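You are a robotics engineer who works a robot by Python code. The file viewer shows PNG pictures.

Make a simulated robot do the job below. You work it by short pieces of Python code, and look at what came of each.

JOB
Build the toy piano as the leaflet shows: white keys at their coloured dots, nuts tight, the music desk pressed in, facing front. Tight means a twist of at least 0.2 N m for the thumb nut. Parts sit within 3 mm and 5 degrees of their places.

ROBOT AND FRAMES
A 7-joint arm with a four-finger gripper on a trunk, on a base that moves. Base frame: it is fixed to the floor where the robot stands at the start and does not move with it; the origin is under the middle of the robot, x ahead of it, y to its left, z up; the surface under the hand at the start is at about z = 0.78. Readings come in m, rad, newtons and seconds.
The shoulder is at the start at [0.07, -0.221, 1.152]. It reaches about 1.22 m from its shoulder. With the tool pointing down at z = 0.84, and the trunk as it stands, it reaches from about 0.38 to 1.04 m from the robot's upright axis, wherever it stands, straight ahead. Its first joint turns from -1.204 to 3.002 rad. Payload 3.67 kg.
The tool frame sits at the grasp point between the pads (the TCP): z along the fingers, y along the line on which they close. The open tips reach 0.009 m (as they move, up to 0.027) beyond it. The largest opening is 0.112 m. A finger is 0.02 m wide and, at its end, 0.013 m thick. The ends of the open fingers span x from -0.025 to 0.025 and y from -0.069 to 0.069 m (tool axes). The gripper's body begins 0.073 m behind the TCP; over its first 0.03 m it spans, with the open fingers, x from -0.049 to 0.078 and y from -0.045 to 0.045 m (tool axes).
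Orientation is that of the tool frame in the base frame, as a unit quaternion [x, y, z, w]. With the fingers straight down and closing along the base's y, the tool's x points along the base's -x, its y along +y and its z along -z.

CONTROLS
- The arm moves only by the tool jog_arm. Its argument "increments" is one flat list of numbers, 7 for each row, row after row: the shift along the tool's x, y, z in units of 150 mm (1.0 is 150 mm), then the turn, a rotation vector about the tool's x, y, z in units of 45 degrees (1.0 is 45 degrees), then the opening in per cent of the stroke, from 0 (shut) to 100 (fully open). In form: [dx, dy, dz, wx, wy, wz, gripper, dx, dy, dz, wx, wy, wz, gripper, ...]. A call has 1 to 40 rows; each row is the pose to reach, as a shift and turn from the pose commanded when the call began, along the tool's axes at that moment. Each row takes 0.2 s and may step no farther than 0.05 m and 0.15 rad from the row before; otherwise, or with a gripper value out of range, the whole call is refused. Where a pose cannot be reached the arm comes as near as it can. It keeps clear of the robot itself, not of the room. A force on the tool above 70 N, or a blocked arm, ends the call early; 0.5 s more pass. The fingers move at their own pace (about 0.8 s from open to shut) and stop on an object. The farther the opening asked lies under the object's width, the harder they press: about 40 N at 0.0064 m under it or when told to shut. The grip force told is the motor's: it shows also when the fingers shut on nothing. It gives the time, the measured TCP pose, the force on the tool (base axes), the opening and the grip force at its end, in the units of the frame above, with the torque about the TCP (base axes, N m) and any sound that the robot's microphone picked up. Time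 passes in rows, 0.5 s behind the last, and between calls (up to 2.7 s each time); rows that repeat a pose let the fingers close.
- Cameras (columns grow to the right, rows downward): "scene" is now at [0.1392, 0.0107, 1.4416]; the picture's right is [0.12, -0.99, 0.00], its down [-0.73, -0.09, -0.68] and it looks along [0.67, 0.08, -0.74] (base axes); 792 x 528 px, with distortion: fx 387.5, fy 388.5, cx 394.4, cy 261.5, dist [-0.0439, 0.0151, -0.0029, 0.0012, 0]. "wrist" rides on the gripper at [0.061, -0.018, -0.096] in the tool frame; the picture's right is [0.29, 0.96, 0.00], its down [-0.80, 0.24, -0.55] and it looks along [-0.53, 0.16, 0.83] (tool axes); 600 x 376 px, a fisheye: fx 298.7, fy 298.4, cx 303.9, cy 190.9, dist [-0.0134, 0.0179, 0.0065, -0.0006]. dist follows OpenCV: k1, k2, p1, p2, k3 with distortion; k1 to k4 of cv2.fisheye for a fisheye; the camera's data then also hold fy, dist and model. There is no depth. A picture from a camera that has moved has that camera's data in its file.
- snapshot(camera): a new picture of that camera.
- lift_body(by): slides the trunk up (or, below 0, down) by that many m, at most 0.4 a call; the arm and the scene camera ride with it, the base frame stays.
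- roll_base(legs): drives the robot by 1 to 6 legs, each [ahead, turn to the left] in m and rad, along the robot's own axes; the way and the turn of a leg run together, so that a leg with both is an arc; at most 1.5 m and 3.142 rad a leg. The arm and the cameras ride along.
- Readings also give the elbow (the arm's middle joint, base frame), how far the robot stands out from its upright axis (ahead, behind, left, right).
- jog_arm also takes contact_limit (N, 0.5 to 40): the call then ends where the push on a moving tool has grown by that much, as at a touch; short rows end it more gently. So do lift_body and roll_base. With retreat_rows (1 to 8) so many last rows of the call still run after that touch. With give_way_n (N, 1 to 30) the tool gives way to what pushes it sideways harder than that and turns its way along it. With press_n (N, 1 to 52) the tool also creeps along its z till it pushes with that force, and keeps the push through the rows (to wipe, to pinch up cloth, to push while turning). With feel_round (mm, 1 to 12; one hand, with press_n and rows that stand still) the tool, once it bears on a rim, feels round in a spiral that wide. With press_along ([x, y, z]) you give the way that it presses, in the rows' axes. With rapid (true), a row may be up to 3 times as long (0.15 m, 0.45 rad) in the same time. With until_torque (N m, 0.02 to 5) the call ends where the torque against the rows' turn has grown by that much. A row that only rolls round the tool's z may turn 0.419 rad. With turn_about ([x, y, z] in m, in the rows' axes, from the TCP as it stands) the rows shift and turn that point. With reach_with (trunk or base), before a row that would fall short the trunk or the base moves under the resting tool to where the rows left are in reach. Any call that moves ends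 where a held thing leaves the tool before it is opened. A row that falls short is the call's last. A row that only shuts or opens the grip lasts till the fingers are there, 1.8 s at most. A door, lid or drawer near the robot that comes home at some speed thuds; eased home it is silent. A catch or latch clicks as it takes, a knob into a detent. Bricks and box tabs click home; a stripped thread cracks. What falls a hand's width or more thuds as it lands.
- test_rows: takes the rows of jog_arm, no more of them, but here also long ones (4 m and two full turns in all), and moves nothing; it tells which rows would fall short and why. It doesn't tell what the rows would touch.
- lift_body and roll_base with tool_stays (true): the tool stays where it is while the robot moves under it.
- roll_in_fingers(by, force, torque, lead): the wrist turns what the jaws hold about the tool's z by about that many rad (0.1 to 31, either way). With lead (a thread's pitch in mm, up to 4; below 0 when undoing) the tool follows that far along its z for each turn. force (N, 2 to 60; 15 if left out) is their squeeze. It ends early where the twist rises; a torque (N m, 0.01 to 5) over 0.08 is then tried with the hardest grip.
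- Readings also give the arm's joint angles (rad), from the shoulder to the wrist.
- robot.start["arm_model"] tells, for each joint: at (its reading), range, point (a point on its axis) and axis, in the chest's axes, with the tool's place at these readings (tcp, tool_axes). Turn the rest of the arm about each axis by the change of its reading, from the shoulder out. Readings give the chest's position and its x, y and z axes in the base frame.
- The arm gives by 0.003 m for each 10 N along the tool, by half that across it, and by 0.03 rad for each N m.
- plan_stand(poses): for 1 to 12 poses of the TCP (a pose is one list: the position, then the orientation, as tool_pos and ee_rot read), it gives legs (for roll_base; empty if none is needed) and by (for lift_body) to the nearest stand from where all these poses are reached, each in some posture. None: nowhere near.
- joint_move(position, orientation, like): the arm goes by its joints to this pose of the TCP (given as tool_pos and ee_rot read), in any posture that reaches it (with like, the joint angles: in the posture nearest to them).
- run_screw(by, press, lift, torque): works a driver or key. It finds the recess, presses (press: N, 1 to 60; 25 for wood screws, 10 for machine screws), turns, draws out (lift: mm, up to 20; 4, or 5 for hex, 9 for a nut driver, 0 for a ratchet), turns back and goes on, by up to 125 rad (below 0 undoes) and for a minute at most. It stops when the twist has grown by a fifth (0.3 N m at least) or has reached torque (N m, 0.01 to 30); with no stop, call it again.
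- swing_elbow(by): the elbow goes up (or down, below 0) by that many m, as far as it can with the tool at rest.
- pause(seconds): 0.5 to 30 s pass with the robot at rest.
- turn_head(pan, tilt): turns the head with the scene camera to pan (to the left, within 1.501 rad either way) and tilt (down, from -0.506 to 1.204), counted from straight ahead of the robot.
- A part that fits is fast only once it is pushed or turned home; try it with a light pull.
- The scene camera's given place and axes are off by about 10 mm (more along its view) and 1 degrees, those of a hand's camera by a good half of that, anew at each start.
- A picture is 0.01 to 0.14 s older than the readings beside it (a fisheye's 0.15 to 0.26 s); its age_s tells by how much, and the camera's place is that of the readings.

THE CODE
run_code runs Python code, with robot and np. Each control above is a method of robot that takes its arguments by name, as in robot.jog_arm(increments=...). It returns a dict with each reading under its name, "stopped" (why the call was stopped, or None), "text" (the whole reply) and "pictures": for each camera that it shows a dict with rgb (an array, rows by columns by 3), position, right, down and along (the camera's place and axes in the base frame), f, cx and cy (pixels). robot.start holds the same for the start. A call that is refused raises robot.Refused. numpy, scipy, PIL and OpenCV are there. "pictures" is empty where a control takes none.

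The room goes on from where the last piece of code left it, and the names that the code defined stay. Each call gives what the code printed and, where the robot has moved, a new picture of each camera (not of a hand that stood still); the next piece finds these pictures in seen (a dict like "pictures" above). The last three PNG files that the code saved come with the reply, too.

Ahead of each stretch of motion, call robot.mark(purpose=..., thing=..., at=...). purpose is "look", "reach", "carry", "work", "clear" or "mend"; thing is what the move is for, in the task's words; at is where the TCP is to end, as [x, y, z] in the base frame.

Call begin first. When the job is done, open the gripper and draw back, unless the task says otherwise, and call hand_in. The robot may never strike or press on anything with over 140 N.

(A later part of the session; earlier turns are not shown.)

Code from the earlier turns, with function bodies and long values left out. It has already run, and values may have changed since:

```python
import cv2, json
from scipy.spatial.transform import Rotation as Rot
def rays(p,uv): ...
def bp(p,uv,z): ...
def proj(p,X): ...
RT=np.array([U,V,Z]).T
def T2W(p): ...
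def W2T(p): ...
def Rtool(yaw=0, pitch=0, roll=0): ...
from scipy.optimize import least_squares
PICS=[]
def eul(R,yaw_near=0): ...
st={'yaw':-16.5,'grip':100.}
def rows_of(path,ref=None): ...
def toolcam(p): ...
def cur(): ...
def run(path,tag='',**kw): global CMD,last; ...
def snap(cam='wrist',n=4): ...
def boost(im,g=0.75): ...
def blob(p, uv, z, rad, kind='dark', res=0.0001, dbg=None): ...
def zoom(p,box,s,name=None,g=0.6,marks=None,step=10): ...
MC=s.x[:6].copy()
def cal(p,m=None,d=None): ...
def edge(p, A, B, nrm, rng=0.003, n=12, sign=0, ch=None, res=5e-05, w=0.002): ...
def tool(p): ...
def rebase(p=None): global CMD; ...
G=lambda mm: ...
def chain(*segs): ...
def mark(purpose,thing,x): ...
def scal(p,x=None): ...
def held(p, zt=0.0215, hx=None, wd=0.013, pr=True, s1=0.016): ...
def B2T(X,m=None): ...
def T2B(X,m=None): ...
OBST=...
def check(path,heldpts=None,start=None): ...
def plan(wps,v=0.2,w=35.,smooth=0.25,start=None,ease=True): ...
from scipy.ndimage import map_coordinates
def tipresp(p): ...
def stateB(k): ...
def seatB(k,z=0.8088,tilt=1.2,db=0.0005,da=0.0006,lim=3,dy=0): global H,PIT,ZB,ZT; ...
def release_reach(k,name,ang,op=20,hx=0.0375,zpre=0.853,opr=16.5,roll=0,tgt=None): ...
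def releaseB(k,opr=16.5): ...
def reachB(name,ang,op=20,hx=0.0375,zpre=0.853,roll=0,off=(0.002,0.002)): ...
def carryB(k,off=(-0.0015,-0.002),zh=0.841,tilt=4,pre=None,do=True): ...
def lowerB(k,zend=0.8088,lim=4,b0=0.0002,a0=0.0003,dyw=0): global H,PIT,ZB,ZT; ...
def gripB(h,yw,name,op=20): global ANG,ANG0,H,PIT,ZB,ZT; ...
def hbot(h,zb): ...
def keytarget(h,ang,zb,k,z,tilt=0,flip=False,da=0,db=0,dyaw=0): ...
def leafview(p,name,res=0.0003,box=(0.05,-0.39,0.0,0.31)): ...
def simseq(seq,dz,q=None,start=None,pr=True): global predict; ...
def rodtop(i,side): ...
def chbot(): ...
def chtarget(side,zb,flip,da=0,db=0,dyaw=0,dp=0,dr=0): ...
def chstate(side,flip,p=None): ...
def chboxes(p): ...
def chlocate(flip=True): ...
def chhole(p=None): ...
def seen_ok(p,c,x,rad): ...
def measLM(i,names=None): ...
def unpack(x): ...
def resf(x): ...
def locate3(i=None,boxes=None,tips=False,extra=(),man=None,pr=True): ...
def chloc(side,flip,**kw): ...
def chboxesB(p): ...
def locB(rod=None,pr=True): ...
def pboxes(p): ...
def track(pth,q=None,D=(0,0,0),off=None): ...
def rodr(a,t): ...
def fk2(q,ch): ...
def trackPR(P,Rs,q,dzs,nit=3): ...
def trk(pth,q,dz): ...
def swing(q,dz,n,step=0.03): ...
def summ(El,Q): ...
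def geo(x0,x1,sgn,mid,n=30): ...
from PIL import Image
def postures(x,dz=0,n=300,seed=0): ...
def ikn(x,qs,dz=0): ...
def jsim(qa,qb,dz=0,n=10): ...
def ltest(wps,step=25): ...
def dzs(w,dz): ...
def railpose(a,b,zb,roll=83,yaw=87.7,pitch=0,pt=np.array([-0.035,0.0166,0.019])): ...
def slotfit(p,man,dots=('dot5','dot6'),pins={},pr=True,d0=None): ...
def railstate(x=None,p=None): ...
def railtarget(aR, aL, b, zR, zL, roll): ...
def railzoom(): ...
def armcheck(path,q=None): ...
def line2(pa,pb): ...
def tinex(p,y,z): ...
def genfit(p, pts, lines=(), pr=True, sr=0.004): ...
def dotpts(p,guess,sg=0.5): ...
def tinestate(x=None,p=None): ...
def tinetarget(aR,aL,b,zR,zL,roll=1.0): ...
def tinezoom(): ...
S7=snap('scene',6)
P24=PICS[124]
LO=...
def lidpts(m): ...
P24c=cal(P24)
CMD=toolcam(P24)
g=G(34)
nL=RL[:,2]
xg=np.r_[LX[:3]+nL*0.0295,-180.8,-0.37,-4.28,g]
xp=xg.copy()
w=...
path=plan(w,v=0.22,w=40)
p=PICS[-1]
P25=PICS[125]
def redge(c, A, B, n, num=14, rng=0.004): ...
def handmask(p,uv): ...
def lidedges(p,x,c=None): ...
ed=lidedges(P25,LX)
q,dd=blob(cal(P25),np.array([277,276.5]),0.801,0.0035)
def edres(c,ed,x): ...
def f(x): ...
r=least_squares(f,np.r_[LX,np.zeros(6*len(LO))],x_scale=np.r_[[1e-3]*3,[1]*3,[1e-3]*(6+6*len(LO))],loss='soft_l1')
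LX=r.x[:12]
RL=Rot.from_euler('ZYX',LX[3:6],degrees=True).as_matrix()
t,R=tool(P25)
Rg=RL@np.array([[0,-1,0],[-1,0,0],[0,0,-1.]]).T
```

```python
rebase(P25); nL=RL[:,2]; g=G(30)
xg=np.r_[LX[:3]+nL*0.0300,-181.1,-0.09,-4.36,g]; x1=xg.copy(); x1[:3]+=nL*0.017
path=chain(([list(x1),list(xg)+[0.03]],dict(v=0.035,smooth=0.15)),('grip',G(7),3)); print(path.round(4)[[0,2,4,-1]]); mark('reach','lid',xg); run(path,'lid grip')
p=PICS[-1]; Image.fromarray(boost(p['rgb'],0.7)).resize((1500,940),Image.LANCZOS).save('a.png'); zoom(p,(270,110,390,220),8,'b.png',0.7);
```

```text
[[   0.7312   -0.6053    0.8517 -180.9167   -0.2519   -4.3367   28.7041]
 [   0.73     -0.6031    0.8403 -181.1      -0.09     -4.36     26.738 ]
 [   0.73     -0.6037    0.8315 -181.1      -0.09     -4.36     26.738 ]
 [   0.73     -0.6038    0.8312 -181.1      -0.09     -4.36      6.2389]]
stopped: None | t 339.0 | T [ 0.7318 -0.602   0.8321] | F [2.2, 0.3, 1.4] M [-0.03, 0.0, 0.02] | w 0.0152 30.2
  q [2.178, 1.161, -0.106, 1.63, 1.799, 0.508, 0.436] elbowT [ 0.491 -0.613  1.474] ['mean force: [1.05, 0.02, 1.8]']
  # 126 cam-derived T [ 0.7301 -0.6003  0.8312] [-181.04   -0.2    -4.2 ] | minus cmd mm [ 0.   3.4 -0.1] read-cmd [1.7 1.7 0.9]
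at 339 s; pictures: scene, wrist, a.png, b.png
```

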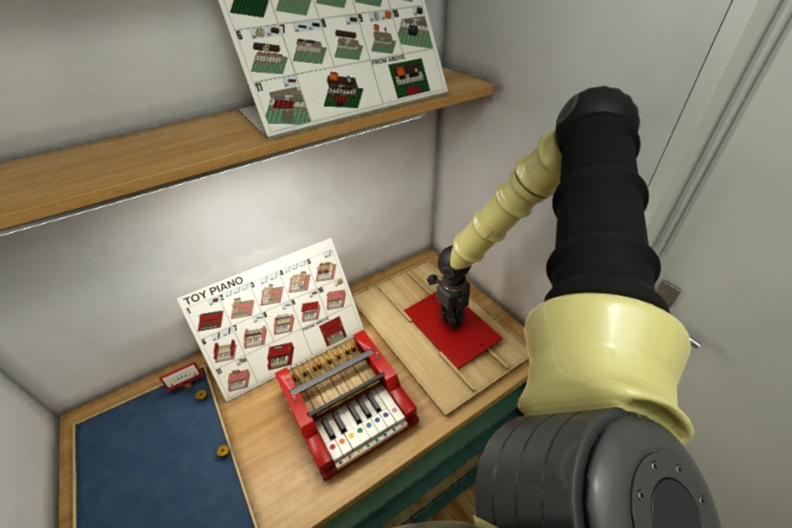

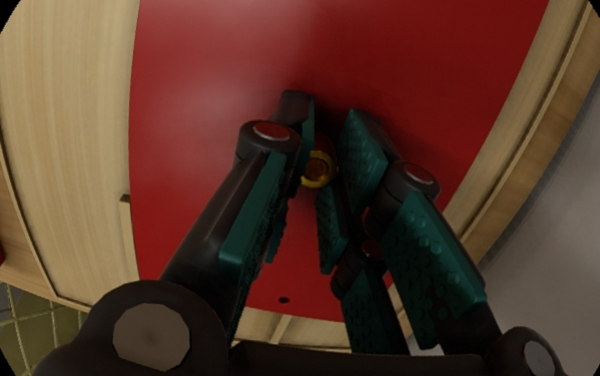

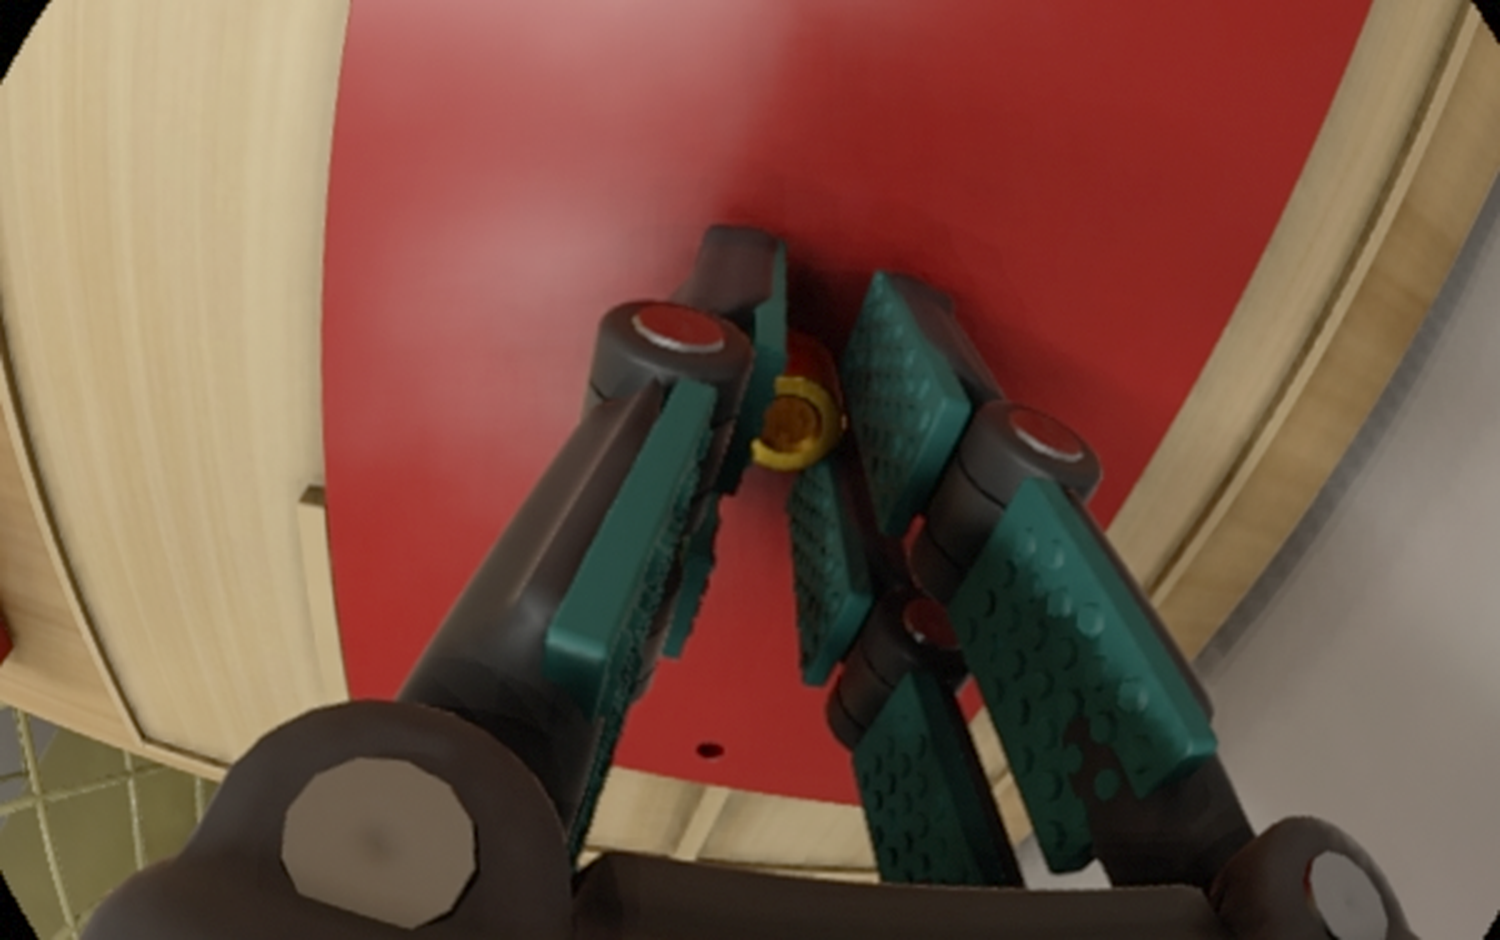

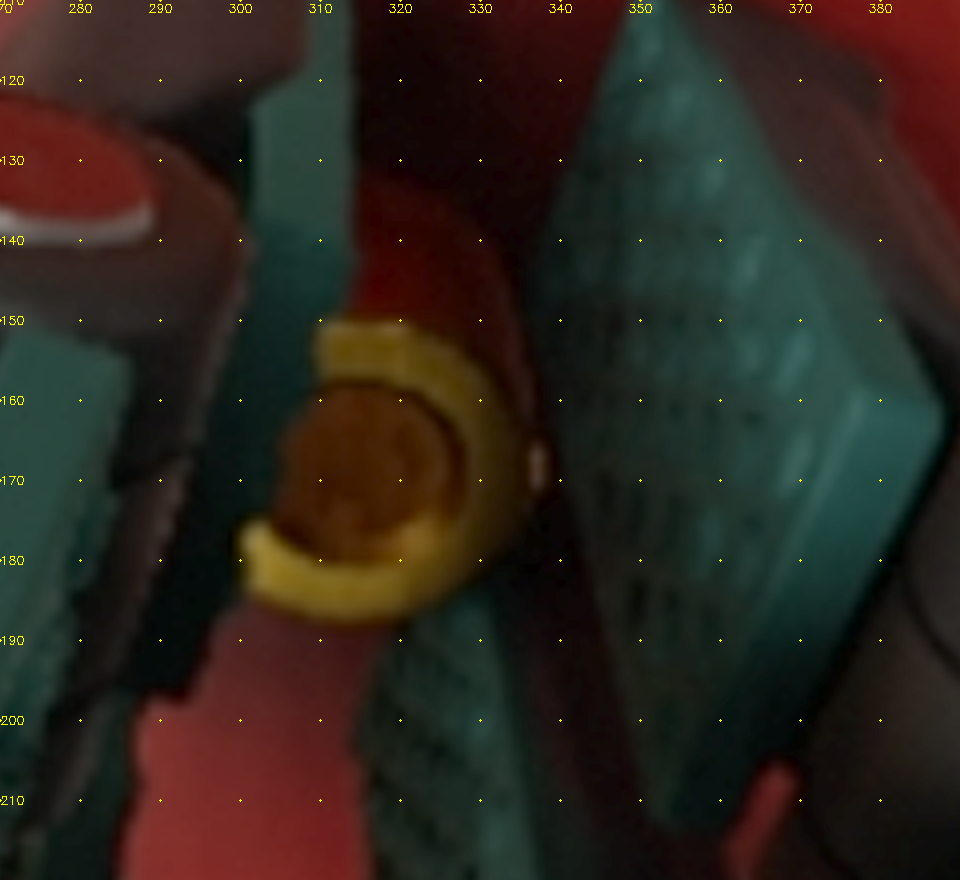

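```python
x0=cur(); g=0.; x0[6]=g
path=plan([list(x0[:2])+[0.842,-181.1,-0.09,-4.0,g,0.04],[0.730,-0.595,0.885,-182,0,0,g]],v=0.1,smooth=0.2,start=x0); mark('carry','lid',path[-1]); run(path,'lid lifted')
def lidfit(p,S=None,x0=None,pr=True,hole=True):
    # lid pose in the camera-derived frame of this picture, dims fixed
    c=cal(p); t,R=tool(p)
    if x0 is None:
        Rl=RT.T@R@LT[1]; x0=np.r_[W2T(t+R@LT[0]),Rot.from_matrix(Rl).as_euler('ZYX',degrees=True),LX[6:]]
    x=x0.copy()
    for it in range(2):
        ed=lidedges(p,x,c); Rl=Rot.from_euler('ZYX',x[3:6],degrees=True).as_matrix(); L=lidpts(x[6:]); ob={}
        if hole:
            X=Rl@L['hL']+x[:3]; q,dd=blob(c,proj(c,T2W(X))[0],X[2],0.0035); ob['hL']=q
        if S is not None: ob['S']=S
        def f(y):
            xx=np.r_[y,x[6:]]; R_=Rot.from_euler('ZYX',y[3:6],degrees=True).as_matrix(); r=[edres(c,ed,xx)/0.3]
            if ob: r.append((proj(c,T2W(np.array([L[n] for n in ob])@R_.T+y[:3]))-np.array(list(ob.values()))).ravel()/0.3)
            return np.concatenate(r)
        r=least_squares(f,x[:6],x_scale=[1e-3]*3+[1]*3,loss='soft_l1'); x[:6]=r.x
    Rl=Rot.from_euler('ZYX',x[3:6],degrees=True).as_matrix(); o=(T2W(x[:3])-t)@R; M=R.T@RT@Rl
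    if pr: print(len(ed),'rms %.2f'%np.sqrt((r.fun**2).mean()),'origin in tool',(o*1e3).round(1),'rot',np.degrees(Rot.from_matrix(M@np.array([[0,-1,0],[-1,0,0],[0,0,-1.]])).as_rotvec()).round(2),'holes',[((o+M@L[n])*1e3).round(1).tolist() for n in('hL','hR')],ob)
    return o,M
LT=(np.array([0,0,0.030]),np.array([[0,-1,0],[-1,0,0],[0,0,-1.]]))
LT=lidfit(PICS[126],S=(315,168.7)); LT=lidfit(PICS[-1]); zoom(PICS[-1],(270,110,390,220),8,'b.png',0.7);
```

```text
stopped: None | t 341.3 | T [ 0.7301 -0.5903  0.8859] | F [0.7, 0.5, -2.3] M [-0.01, 0.0, 0.02] | w 0.0152 29.8
  q [2.45, 1.169, -0.265, 1.728, 1.859, 0.581, 0.398] elbowT [ 0.458 -0.627  1.516] []
  # 127 cam-derived T [ 0.7294 -0.5881  0.8848] [-182.14    0.26   -0.02] | minus cmd mm [-0.6  6.9 -0.2] read-cmd [0.1 4.7 0.9]
40 rms 0.58 origin in tool [ 0.1  0.  30.5] rot [ 0.22 -0.23  0.27] holes [[-111.8, 14.6, 30.1], [111.9, 15.6, 31.0]] {'hL': array([283.3802, 299.7549]), 'S': (315, 168.7)}
40 rms 0.78 origin in tool [-0.5  0.3 30.4] rot [ 0.45 -0.13  0.24] holes [[-112.4, 15.0, 30.3], [111.3, 15.9, 30.8]] {'hL': array([283.1783, 299.7261])}
at 341 s; pictures: scene, wrist, b.png
```

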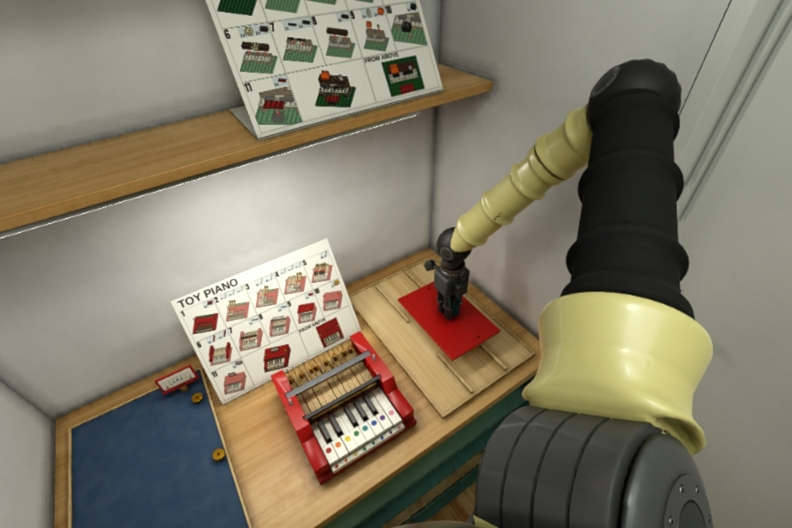

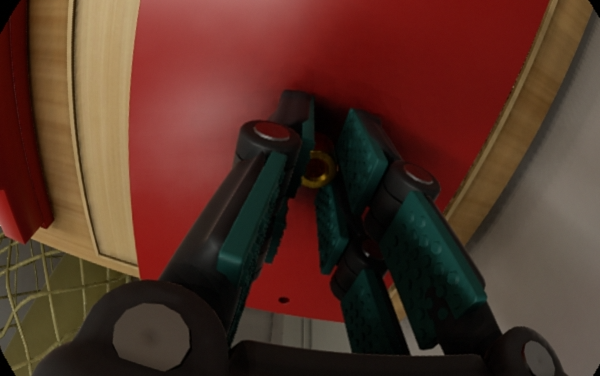

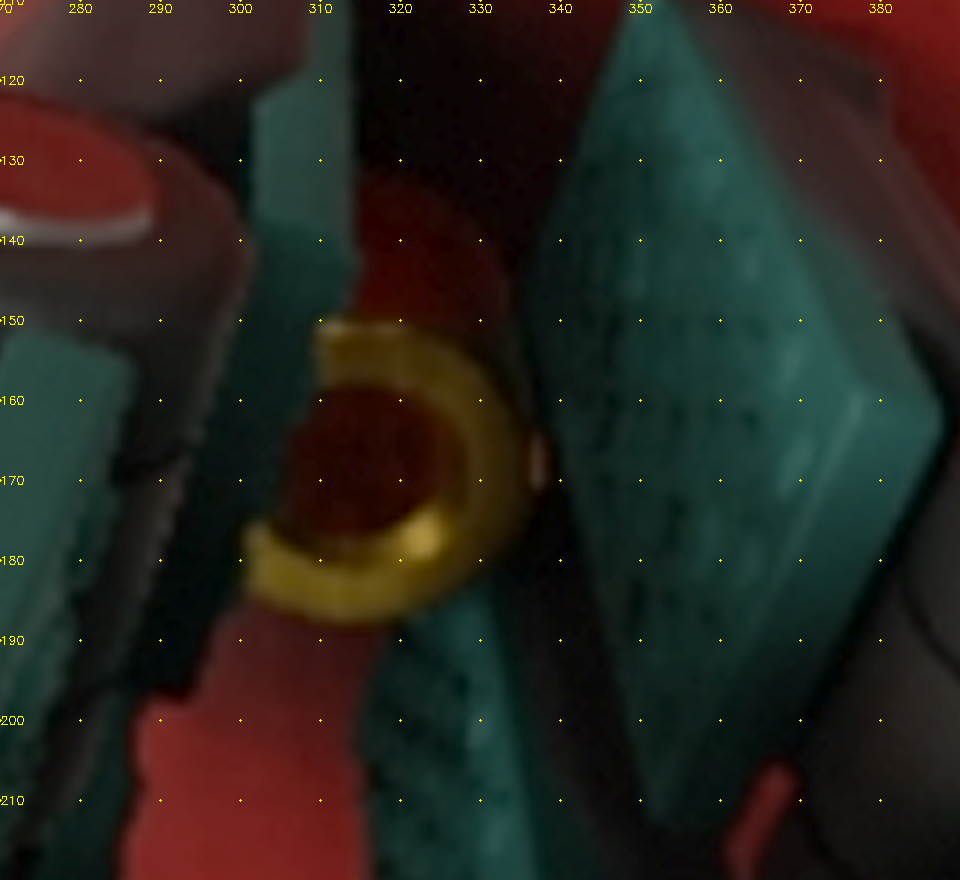

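```python
CAMT=held(PICS[-1])['position']; print(CAMT); KS=0.1148/LX[11]
LP=np.array([[x,y,z] for x in np.linspace(-0.13,0.13,27) for y in np.linspace(-0.09,0.08,18) for z in(0.030,0.038)])
OBST.pop('lid',None); rebase()
xh=np.r_[B2T([0.06205,-0.0015,0.931])-np.array([0.0043,-0.0031,0.0006]),-272.04,0,0,g]; print(xh)
w=[[0.728,-0.54,0.945,-195,0,0,g],[0.73,-0.34,0.958,-255,0,0,g],[xh[0],xh[1],0.952,-272.04,0,0,g],list(xh)+[0.05]]
path=plan(w,v=0.17,w=34); check(path,LP); El,Q=armcheck(path)
print(robot.test_rows(increments=rows_of(np.vstack([path,xh-[0,0,0.03,0,0,0,0]]),CMD))['text'])
```

```text
[ 0.055  -0.0205 -0.0897]
[   0.7332   -0.2155    0.9304 -272.04      0.        0.        0.    ]
rows 20 clearance mm: {'held-rodL': (6, 20.0), 'held-rodR': (7, 20.0), 'held-cheekR': (27, 20.0), 'held-cheekL': (28, 20.0), 'held-rail': (28, 20.0)}
elbow end [ 0.657 -0.248  1.626] min v -0.650 max u 0.657 q end [ 2.15  0.26 -0.11  2.04  2.46  0.1   2.27] limit margin [0.43 0.66 2.23 0.45 0.4  1.43 0.74]
forearm clearance {'shelf': (np.float64(0.087), 19), 'wallR': (np.float64(0.075), 0)}
every row is in reach
at 341 s; pictures: scene, wrist
```

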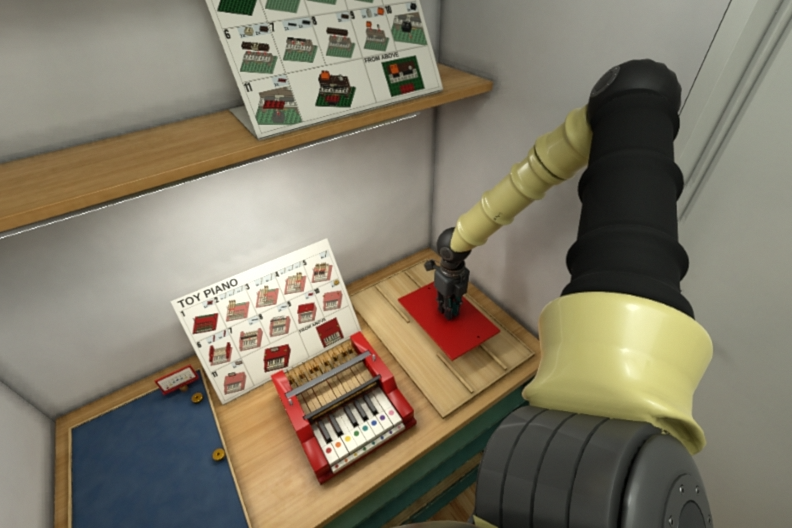

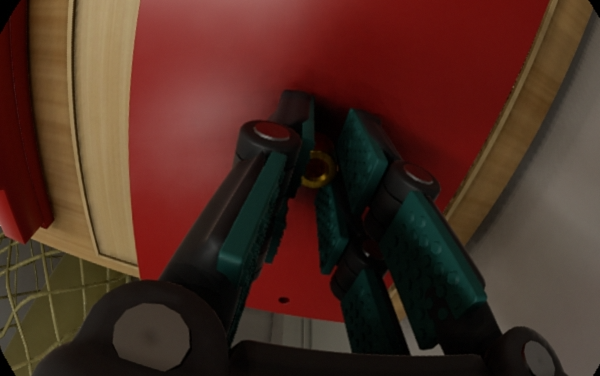

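```python
mark('carry','lid',path[-1]); run(path,'lid hover')
p=PICS[-1]; Image.fromarray(np.vstack([boost(p['rgb'],0.7),boost(P24['rgb'],0.7)])).resize((1200,1504),Image.LANCZOS).save('a.png')
S8=snap('scene',6); zoom(S8,(265,310,425,430),10,'b.png',0.8,step=0);
```

```text
stopped: None | t 346.4 | T [ 0.733  -0.2199  0.9298] | F [-0.7, 1.0, -2.8] M [0.0, 0.0, -0.01] | w 0.0152 29.7
  q [2.145, 0.307, -0.119, 2.03, 2.466, 0.098, 2.21] elbowT [ 0.648 -0.243  1.626] []
  # 128 cam-derived T [ 0.7335 -0.2175  0.9297] [-271.93    0.23    0.63] | minus cmd mm [ 0.3 -1.9 -0.7] read-cmd [-0.2 -4.4 -0.6]
at 346 s; pictures: scene, wrist, a.png, b.png
```

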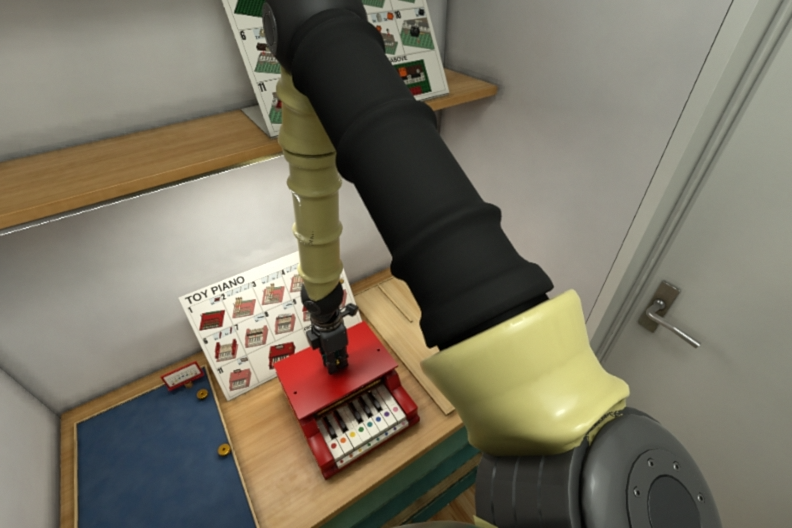

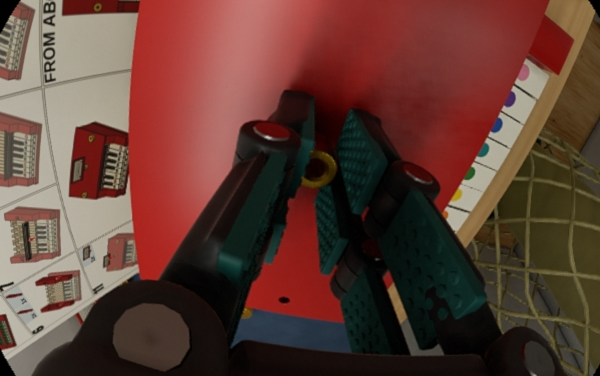

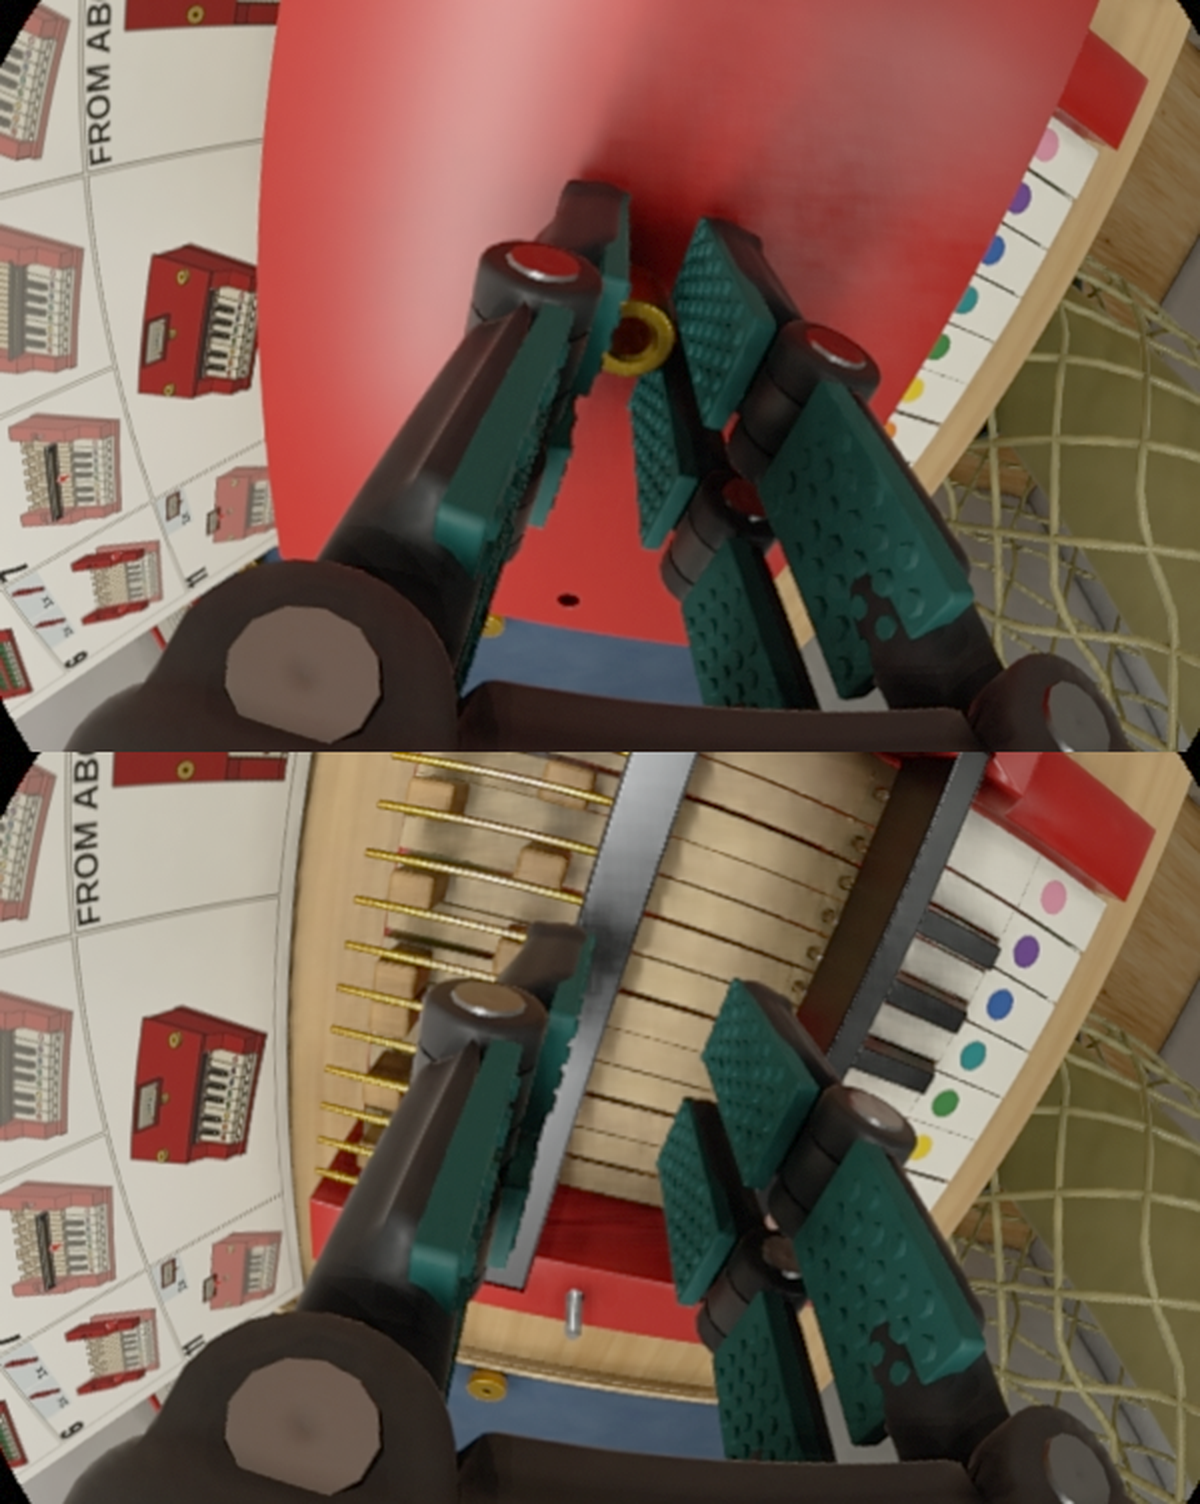

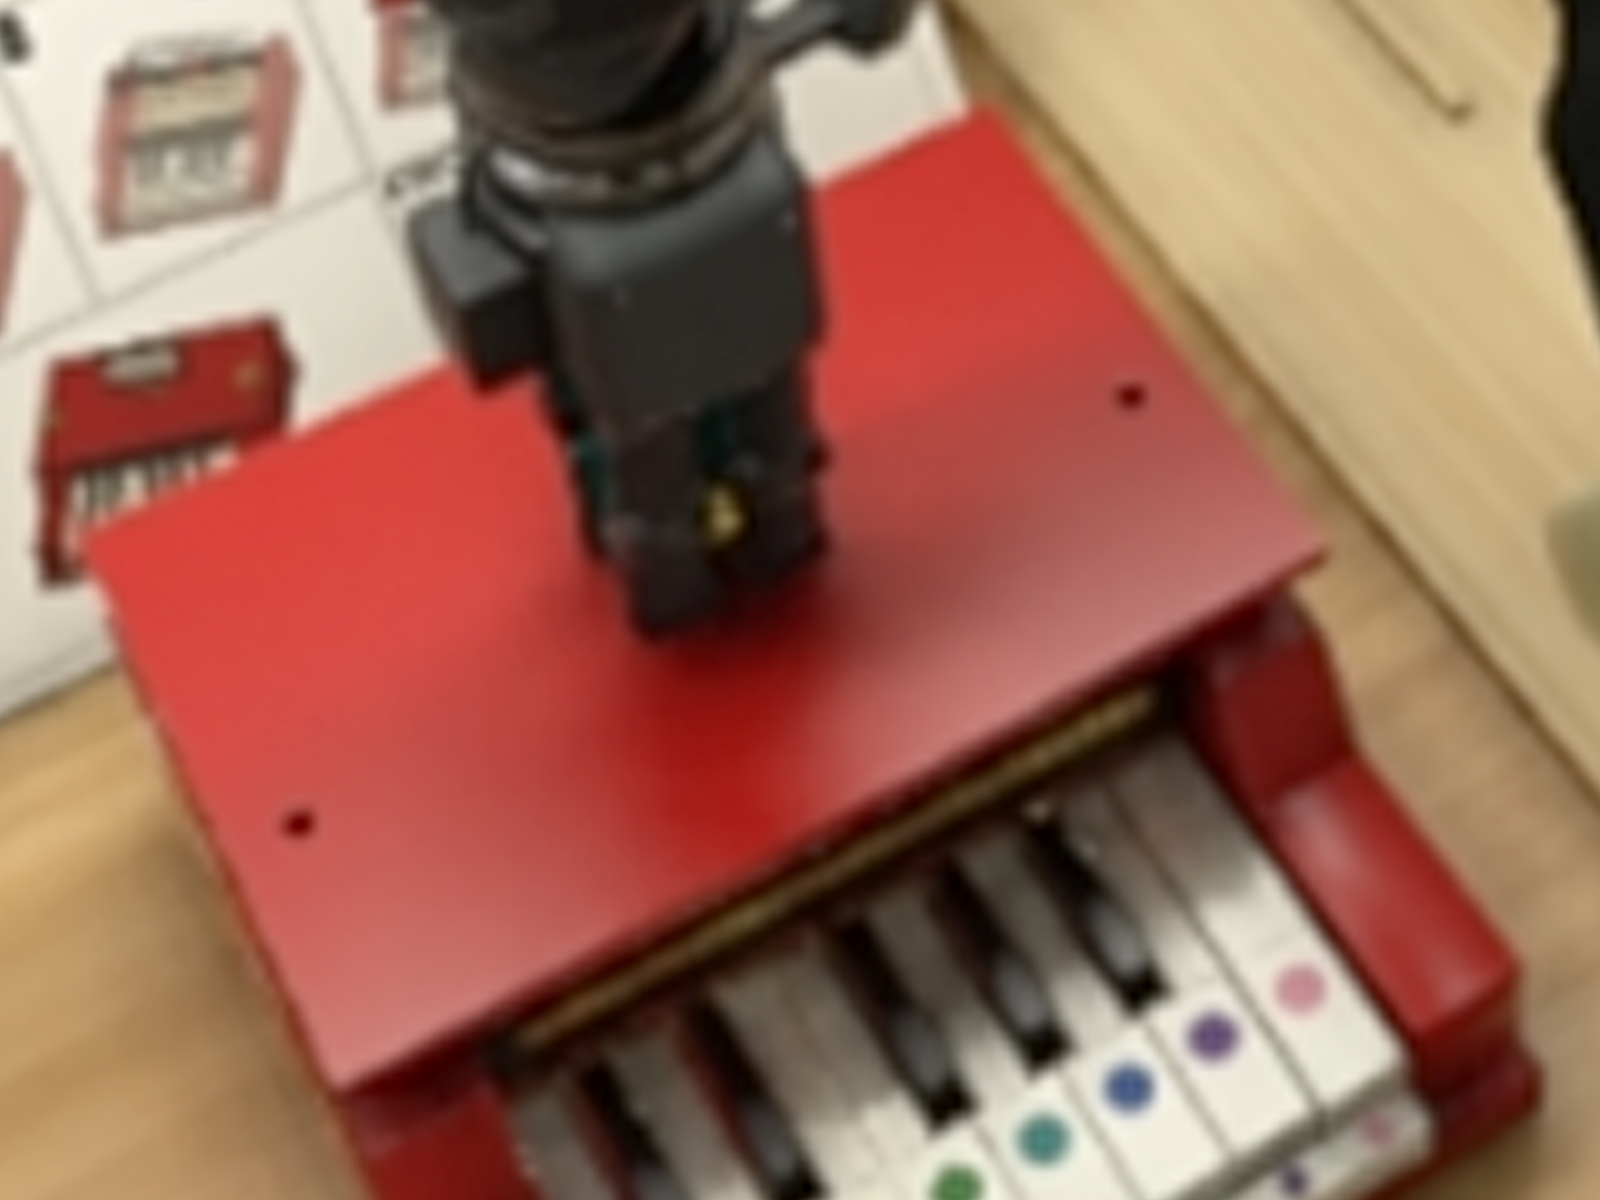

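```python
from scipy.ndimage import gaussian_filter
def leafhit(c,uv):
    o=W2T(c['position']); D=W2T(rays(c,uv)); n=np.array([1,-0.035,-0.5]); p0=np.array([0.865,-0.17,0.78]); t=((p0-o)@n)/(D@n); return o+D*t[:,None]
def polypx(poly):
    m=np.zeros((376,600),np.uint8); cv2.fillPoly(m,[np.array(poly,np.int32)],1); Y,X=np.nonzero(m); return np.c_[X,Y].astype(float)
def hp(p):
    a=p['rgb'].astype(float); a=np.log(gaussian_filter(a,(0.8,0.8,0))+12); return a-gaussian_filter(a,(3,3,0))
uvL=polypx([(25,12),(115,2),(112,150),(118,262),(75,290),(38,330),(12,300),(4,200),(4,50)])
uvK=polypx([(533,72),(557,76),(480,222),(466,216),(497,160)]); uvC=polypx([(556,28),(582,38),(566,79),(545,62)])
REFX=T2W(np.vstack([leafhit(P24c,uvL),W2T(bp(P24c,uvK,0.8228)),W2T(bp(P24c,uvC,0.83))])); REFW=np.r_[np.full(len(uvL),0.6),np.full(len(uvK)+len(uvC),1.5)]
def samp(A,uv): return np.stack([map_coordinates(A[...,k],[uv[:,1],uv[:,0]],order=1,mode='nearest') for k in range(3)],1)
REFV=samp(hp(P24),np.vstack([uvL,uvK,uvC]))
def denseloc(p,d0,pr=True):
    A=hp(p); d=np.array(d0,float); im=p['rgb'].astype(float)
    lid=((im[...,0]>2.0*im[...,1])&(im[...,0]>60)).astype(np.uint8); lid=cv2.morphologyEx(lid,cv2.MORPH_OPEN,np.ones((3,3))); n,lab=cv2.connectedComponents(lid); lid=cv2.dilate((lab==lab[30,300]).astype(np.uint8),np.ones((9,9)))
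    for it in range(2):
        uv=proj(cal(p,MC,d),REFX); ok=(uv[:,0]>3)&(uv[:,0]<596)&(uv[:,1]>3)&(uv[:,1]<372); ok[ok]=lid[uv[ok,1].astype(int),uv[ok,0].astype(int)]==0
        ok&=~((uv[:,0]<130)&(uv[:,0]>122))
        f=lambda d:np.r_[((samp(A,proj(cal(p,MC,d),REFX[ok]))-REFV[ok])*REFW[ok,None]).ravel()/0.1,d[3:]/0.01]
        r=least_squares(f,d,x_scale=1e-3,loss='soft_l1',diff_step=None); d=r.x
    p['d']=d; t,R=tool(p); V=samp(A,proj(cal(p),REFX[ok])); nl=ok[:len(uvL)].sum()
    if pr: print('ncc leaflet %.2f keys %.2f'%(np.corrcoef(V[:nl].ravel(),REFV[ok][:nl].ravel())[0,1],np.corrcoef(V[nl:].ravel(),REFV[ok][nl:].ravel())[0,1]),ok.sum(),'B',T2B(W2T(t)).round(4),eul(R,st['yaw']).round(2),'d',(W2T(d[:3])*1e3).round(1),np.degrees(W2T(d[3:])).round(2))
P28=PICS[128]; denseloc(P28,P24['d'])
for i in(120,121,122):
    q=dict(PICS[i]); dd=q['d'].copy(); print(i,'was',T2B(W2T(tool(q)[0])).round(4),eul(tool(q)[1],-272).round(2))
    A=hp(q); f=lambda d:np.r_[((samp(A,proj(cal(q,MC,d),REFX))-REFV)*REFW[:,None]).ravel()/0.1,d[3:]/0.01]; q['d']=least_squares(f,dd,x_scale=1e-3,loss='soft_l1').x; print('   dense',T2B(W2T(tool(q)[0])).round(4),eul(tool(q)[1],-272).round(2))
LT=lidfit(P28,S=(315,168.7))
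def lidstate(x=None,p=None):
    if x is None: t,R=tool(PICS[-1] if p is None else p)
    else: t,R=T2W(x[:3]),Rtool(*x[3:6])
    B=T2B(W2T(HT()@R.T+t)); print('hole R',(B[0]*1e3).round(1),'hole L',(B[1]*1e3).round(1),'lid roll %.2f'%np.degrees((W2T(R@LT[1][:,0]))[2])); return B
def HT():
    L=lidpts(LX[6:]); return np.array([CAMT+KS*(LT[0]+LT[1]@(np.array(L[n])-[0,0,0.007])-CAMT) for n in('hR','hL')])
lidstate(p=P28);
```

```text
ncc leaflet 0.99 keys 0.99 34500 B [ 0.0603 -0.0014  0.9305] [-271.9     0.33    0.5 ] d [ 2.3 -1.   0.9] [0.1  0.13 0.03]
120 was [ 0.0762 -0.0004  0.9125] [-272.09    0.49    0.22]
   dense [0.0742 0.0003 0.9129] [-272.13    0.2     0.62]
121 was [ 0.0736 -0.0062  0.9058] [-272.     -0.02    0.78]
   dense [ 0.0722 -0.0056  0.9067] [-272.05   -0.23    1.23]
122 was [ 0.0735 -0.0051  0.8995] [-272.25   -0.1     0.97]
   dense [ 0.072  -0.0045  0.9004] [-272.32   -0.3     1.48]
21 rms 0.63 origin in tool [ 0.1 -0.  30.5] rot [ 0.05 -0.17  0.27] holes [[-111.8, 14.6, 30.2], [111.9, 15.6, 30.9]] {'hL': array([283.7526, 299.7027]), 'S': (315, 168.7)}
hole R [  45.  -114.6  888.5] hole L [ 44.4 115.  890.5] lid roll 0.55
at 346 s; pictures: none, as the robot has not moved
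```

```python
def darkc(p,uv,r=3):
    x,y=map(int,np.round(uv)); w=p['rgb'][y-r:y+r+1,x-r:x+r+1,0].astype(float); bgd=np.median(np.r_[w[0],w[-1],w[:,0],w[:,-1]]); wt=np.clip(bgd-w-8,0,None); Y,X=np.mgrid[-r:r+1,-r:r+1]; return np.array([x+(wt*X).sum()/wt.sum(),y+(wt*Y).sum()/wt.sum()])
def scenefit(S,pr=True):
    # scene pose from the key dots, offset only
    c=scal(S); return c
def sdots(S):
    out=[]
    for k,uv in {7:(395,409),6:(386.3,413.6),5:(378,418.7),4:(369.3,424),3:(360.5,429),1:(342.5,439.7),0:(333.3,445)}.items():
        x,y=map(int,np.round(uv)); w=S['rgb'][y-4:y+5,x-4:x+5].astype(float); bgd=np.percentile(w.reshape(-1,3),85,axis=0); dist=np.linalg.norm(w-bgd,axis=2); Y,X=np.mgrid[-4:5,-4:5]; wt=np.clip(dist-0.3*dist.max(),0,None)*((X**2+Y**2)<=14); out.append([x+(wt*X).sum()/wt.sum(),y+(wt*Y).sum()/wt.sum()])
    return np.array(out)
print((sdots(S8)-sdots(S7)).round(2).mean(0))
hl,hr=darkc(S8,(294.8,392.3)),darkc(S8,(378,349.6)); print(hl,hr)
cs=scal(S7); rods=T2W(B2T([[0.0459,0.1148,0.8838],[0.0459,-0.1148,0.8838]])); print(proj(cs,rods))
a=zoom(S7,(285,385,305,405),30,None,0.8,step=5); b=zoom(S7,(368,342,388,362),30,None,0.8,step=5); c_=zoom(S8,(285,385,305,405),30,None,0.8,step=5); d_=zoom(S8,(368,342,388,362),30,None,0.8,step=5)
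Image.fromarray(np.vstack([np.hstack([a,b]),np.hstack([c_,d_])])).save('a.png')
```

```text
[-0.1357  0.1057]
[294.8509 392.3501] [378.0291 349.7275]
[[293.398  394.8692]
 [377.1845 351.3863]]
at 346 s; pictures: a.png
```

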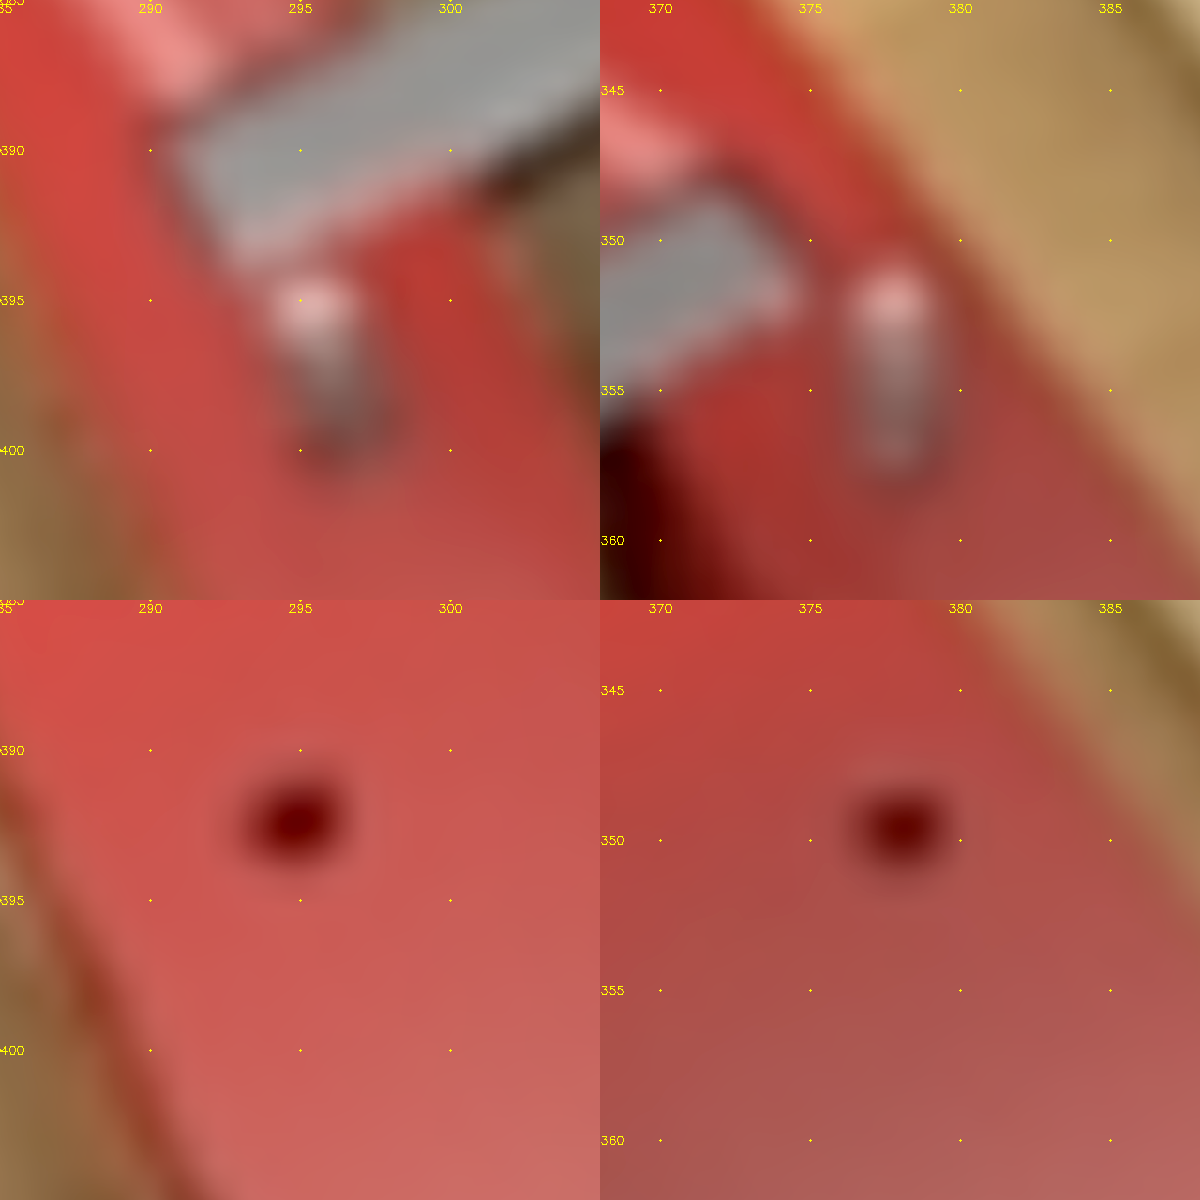

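```python
sh=np.array([-0.136,0.106])
for nm,r_,h_,zh in(('L',(295.4,395.1),hl,0.8975),('R',(377.75,352.0),hr,0.8955)):
    A=T2B(W2T(bp(cs,[r_],0.8838)))[0]; B=T2B(W2T(bp(cs,[h_-sh],zh)))[0]; print(nm,((B-A)*1e3).round(1),A.round(4))
```

```text
L [-1.5 -1.1 13.7] [0.0428 0.111  0.8838]
R [-1.9 -0.6 11.7] [ 0.0435 -0.115   0.8838]
at 346 s; pictures: none, as the robot has not moved
```

```python
def lidtarget(aR,aL,b,zR,zL,roll=0.):
    H=HT()
    def f(y):
        B=T2B(W2T(H@Rtool(y[3],y[4],roll).T+T2W(y[:3]))); return np.array([B[0,0]-aR,B[1,0]-aL,B[:,1].mean()-b,B[0,2]-zR,B[1,2]-zL])*1e3
    y=least_squares(f,cur()[:5],x_scale=[1e-3,1e-3,1e-3,1,1]).x; return np.r_[y,roll]
rebase(P28); xa=lidtarget(0.0461,0.0460,0.0004,0.8875,0.8875); print(cur().round(4),xa.round(4))
zs=[0,0.001,0.0025,0.004,0.0055,0.007,0.009,0.012,0.016,0.020,0.0225,0.024,0.0255]
path=np.array([np.r_[xa-[0,0,dz,0,0,0],g] for dz in zs]); mark('carry','lid',path[-1]); run(path,'lid on',contact_limit=3.5)
p=PICS[-1]; denseloc(p,P28['d']); lidstate(p=p); zoom(p,(250,270,330,330),12,'a.png',0.7)
S9=snap('scene',6); zoom(S9,(265,310,425,430),8,'b.png',0.8,step=0);
```

```text
[   0.7358   -0.2185    0.9305 -271.8967    0.3276    0.4969    0.    ] [   0.7375   -0.218     0.9284 -272.012    -0.1716    0.    ]
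stopped: stopped in row 6: the force on the tool changed by as much as was asked; the commanded pose now lies on the row's line, as far along as the tool got | t 348.2 | T [ 0.7352 -0.218   0.9239] | F [-0.7, 2.0, -3.8] M [0.01, 0.01, 0.02] | w 0.0152 29.9
  q [2.131, 0.302, -0.113, 2.016, 2.468, 0.11, 2.213] elbowT [ 0.656 -0.238  1.621] []
time_s: 348.2
tool_pos: [0.7668, -0.0002, 0.9239]
ee_rot: [0.791, -0.612, 0.003, 0.002]
force: [-0.7, 2.0, -3.8]
moment: [0.01, 0.01, 0.02]
gripper_width: 0.0152
gripper_force: 29.9
joint angles: [2.131, 0.302, -0.113, 2.016, 2.468, 0.11, 2.213]
elbow: [0.6964, -0.0416, 1.6208]
joints allow a turn about the tool's z of: [1.047, -5.76]
trunk travel left (down, up): [-0.836, 0.004]
robot x, y, heading: [0.0613, 0.0179, 0.54]
stands out: [0.653, 0.28, 0.3, 0.467]
chest position: [0.0631, 0.0176, 1.3871]
chest axes: [[0.856, 0.517, -0.0004], [-0.517, 0.856, 0.0004], [0.0005, -0.0001, 1.0]]
head pan, tilt: [-0.852, 0.7]
stopped in row 6: the force on the tool changed by as much as was asked; the commanded pose now lies on the row's line, as far along as the tool got
  # 129 cam-derived T [ 0.7344 -0.2173  0.9235] [-271.93   -0.49    0.08] | minus cmd mm [0. 0. 0.] read-cmd [ 0.8 -0.7  0.4]
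ncc leaflet 0.99 keys 0.99 34537 B [ 0.0617 -0.0019  0.9246] [-271.88   -0.31    0.06] d [ 2.7 -1.7  1.2] [0.17 0.02 0.04]
hole R [  46.  -115.6  884. ] hole L [ 45.4 114.  883.4] lid roll 0.11
at 348 s; pictures: scene, wrist, a.png, b.png
```

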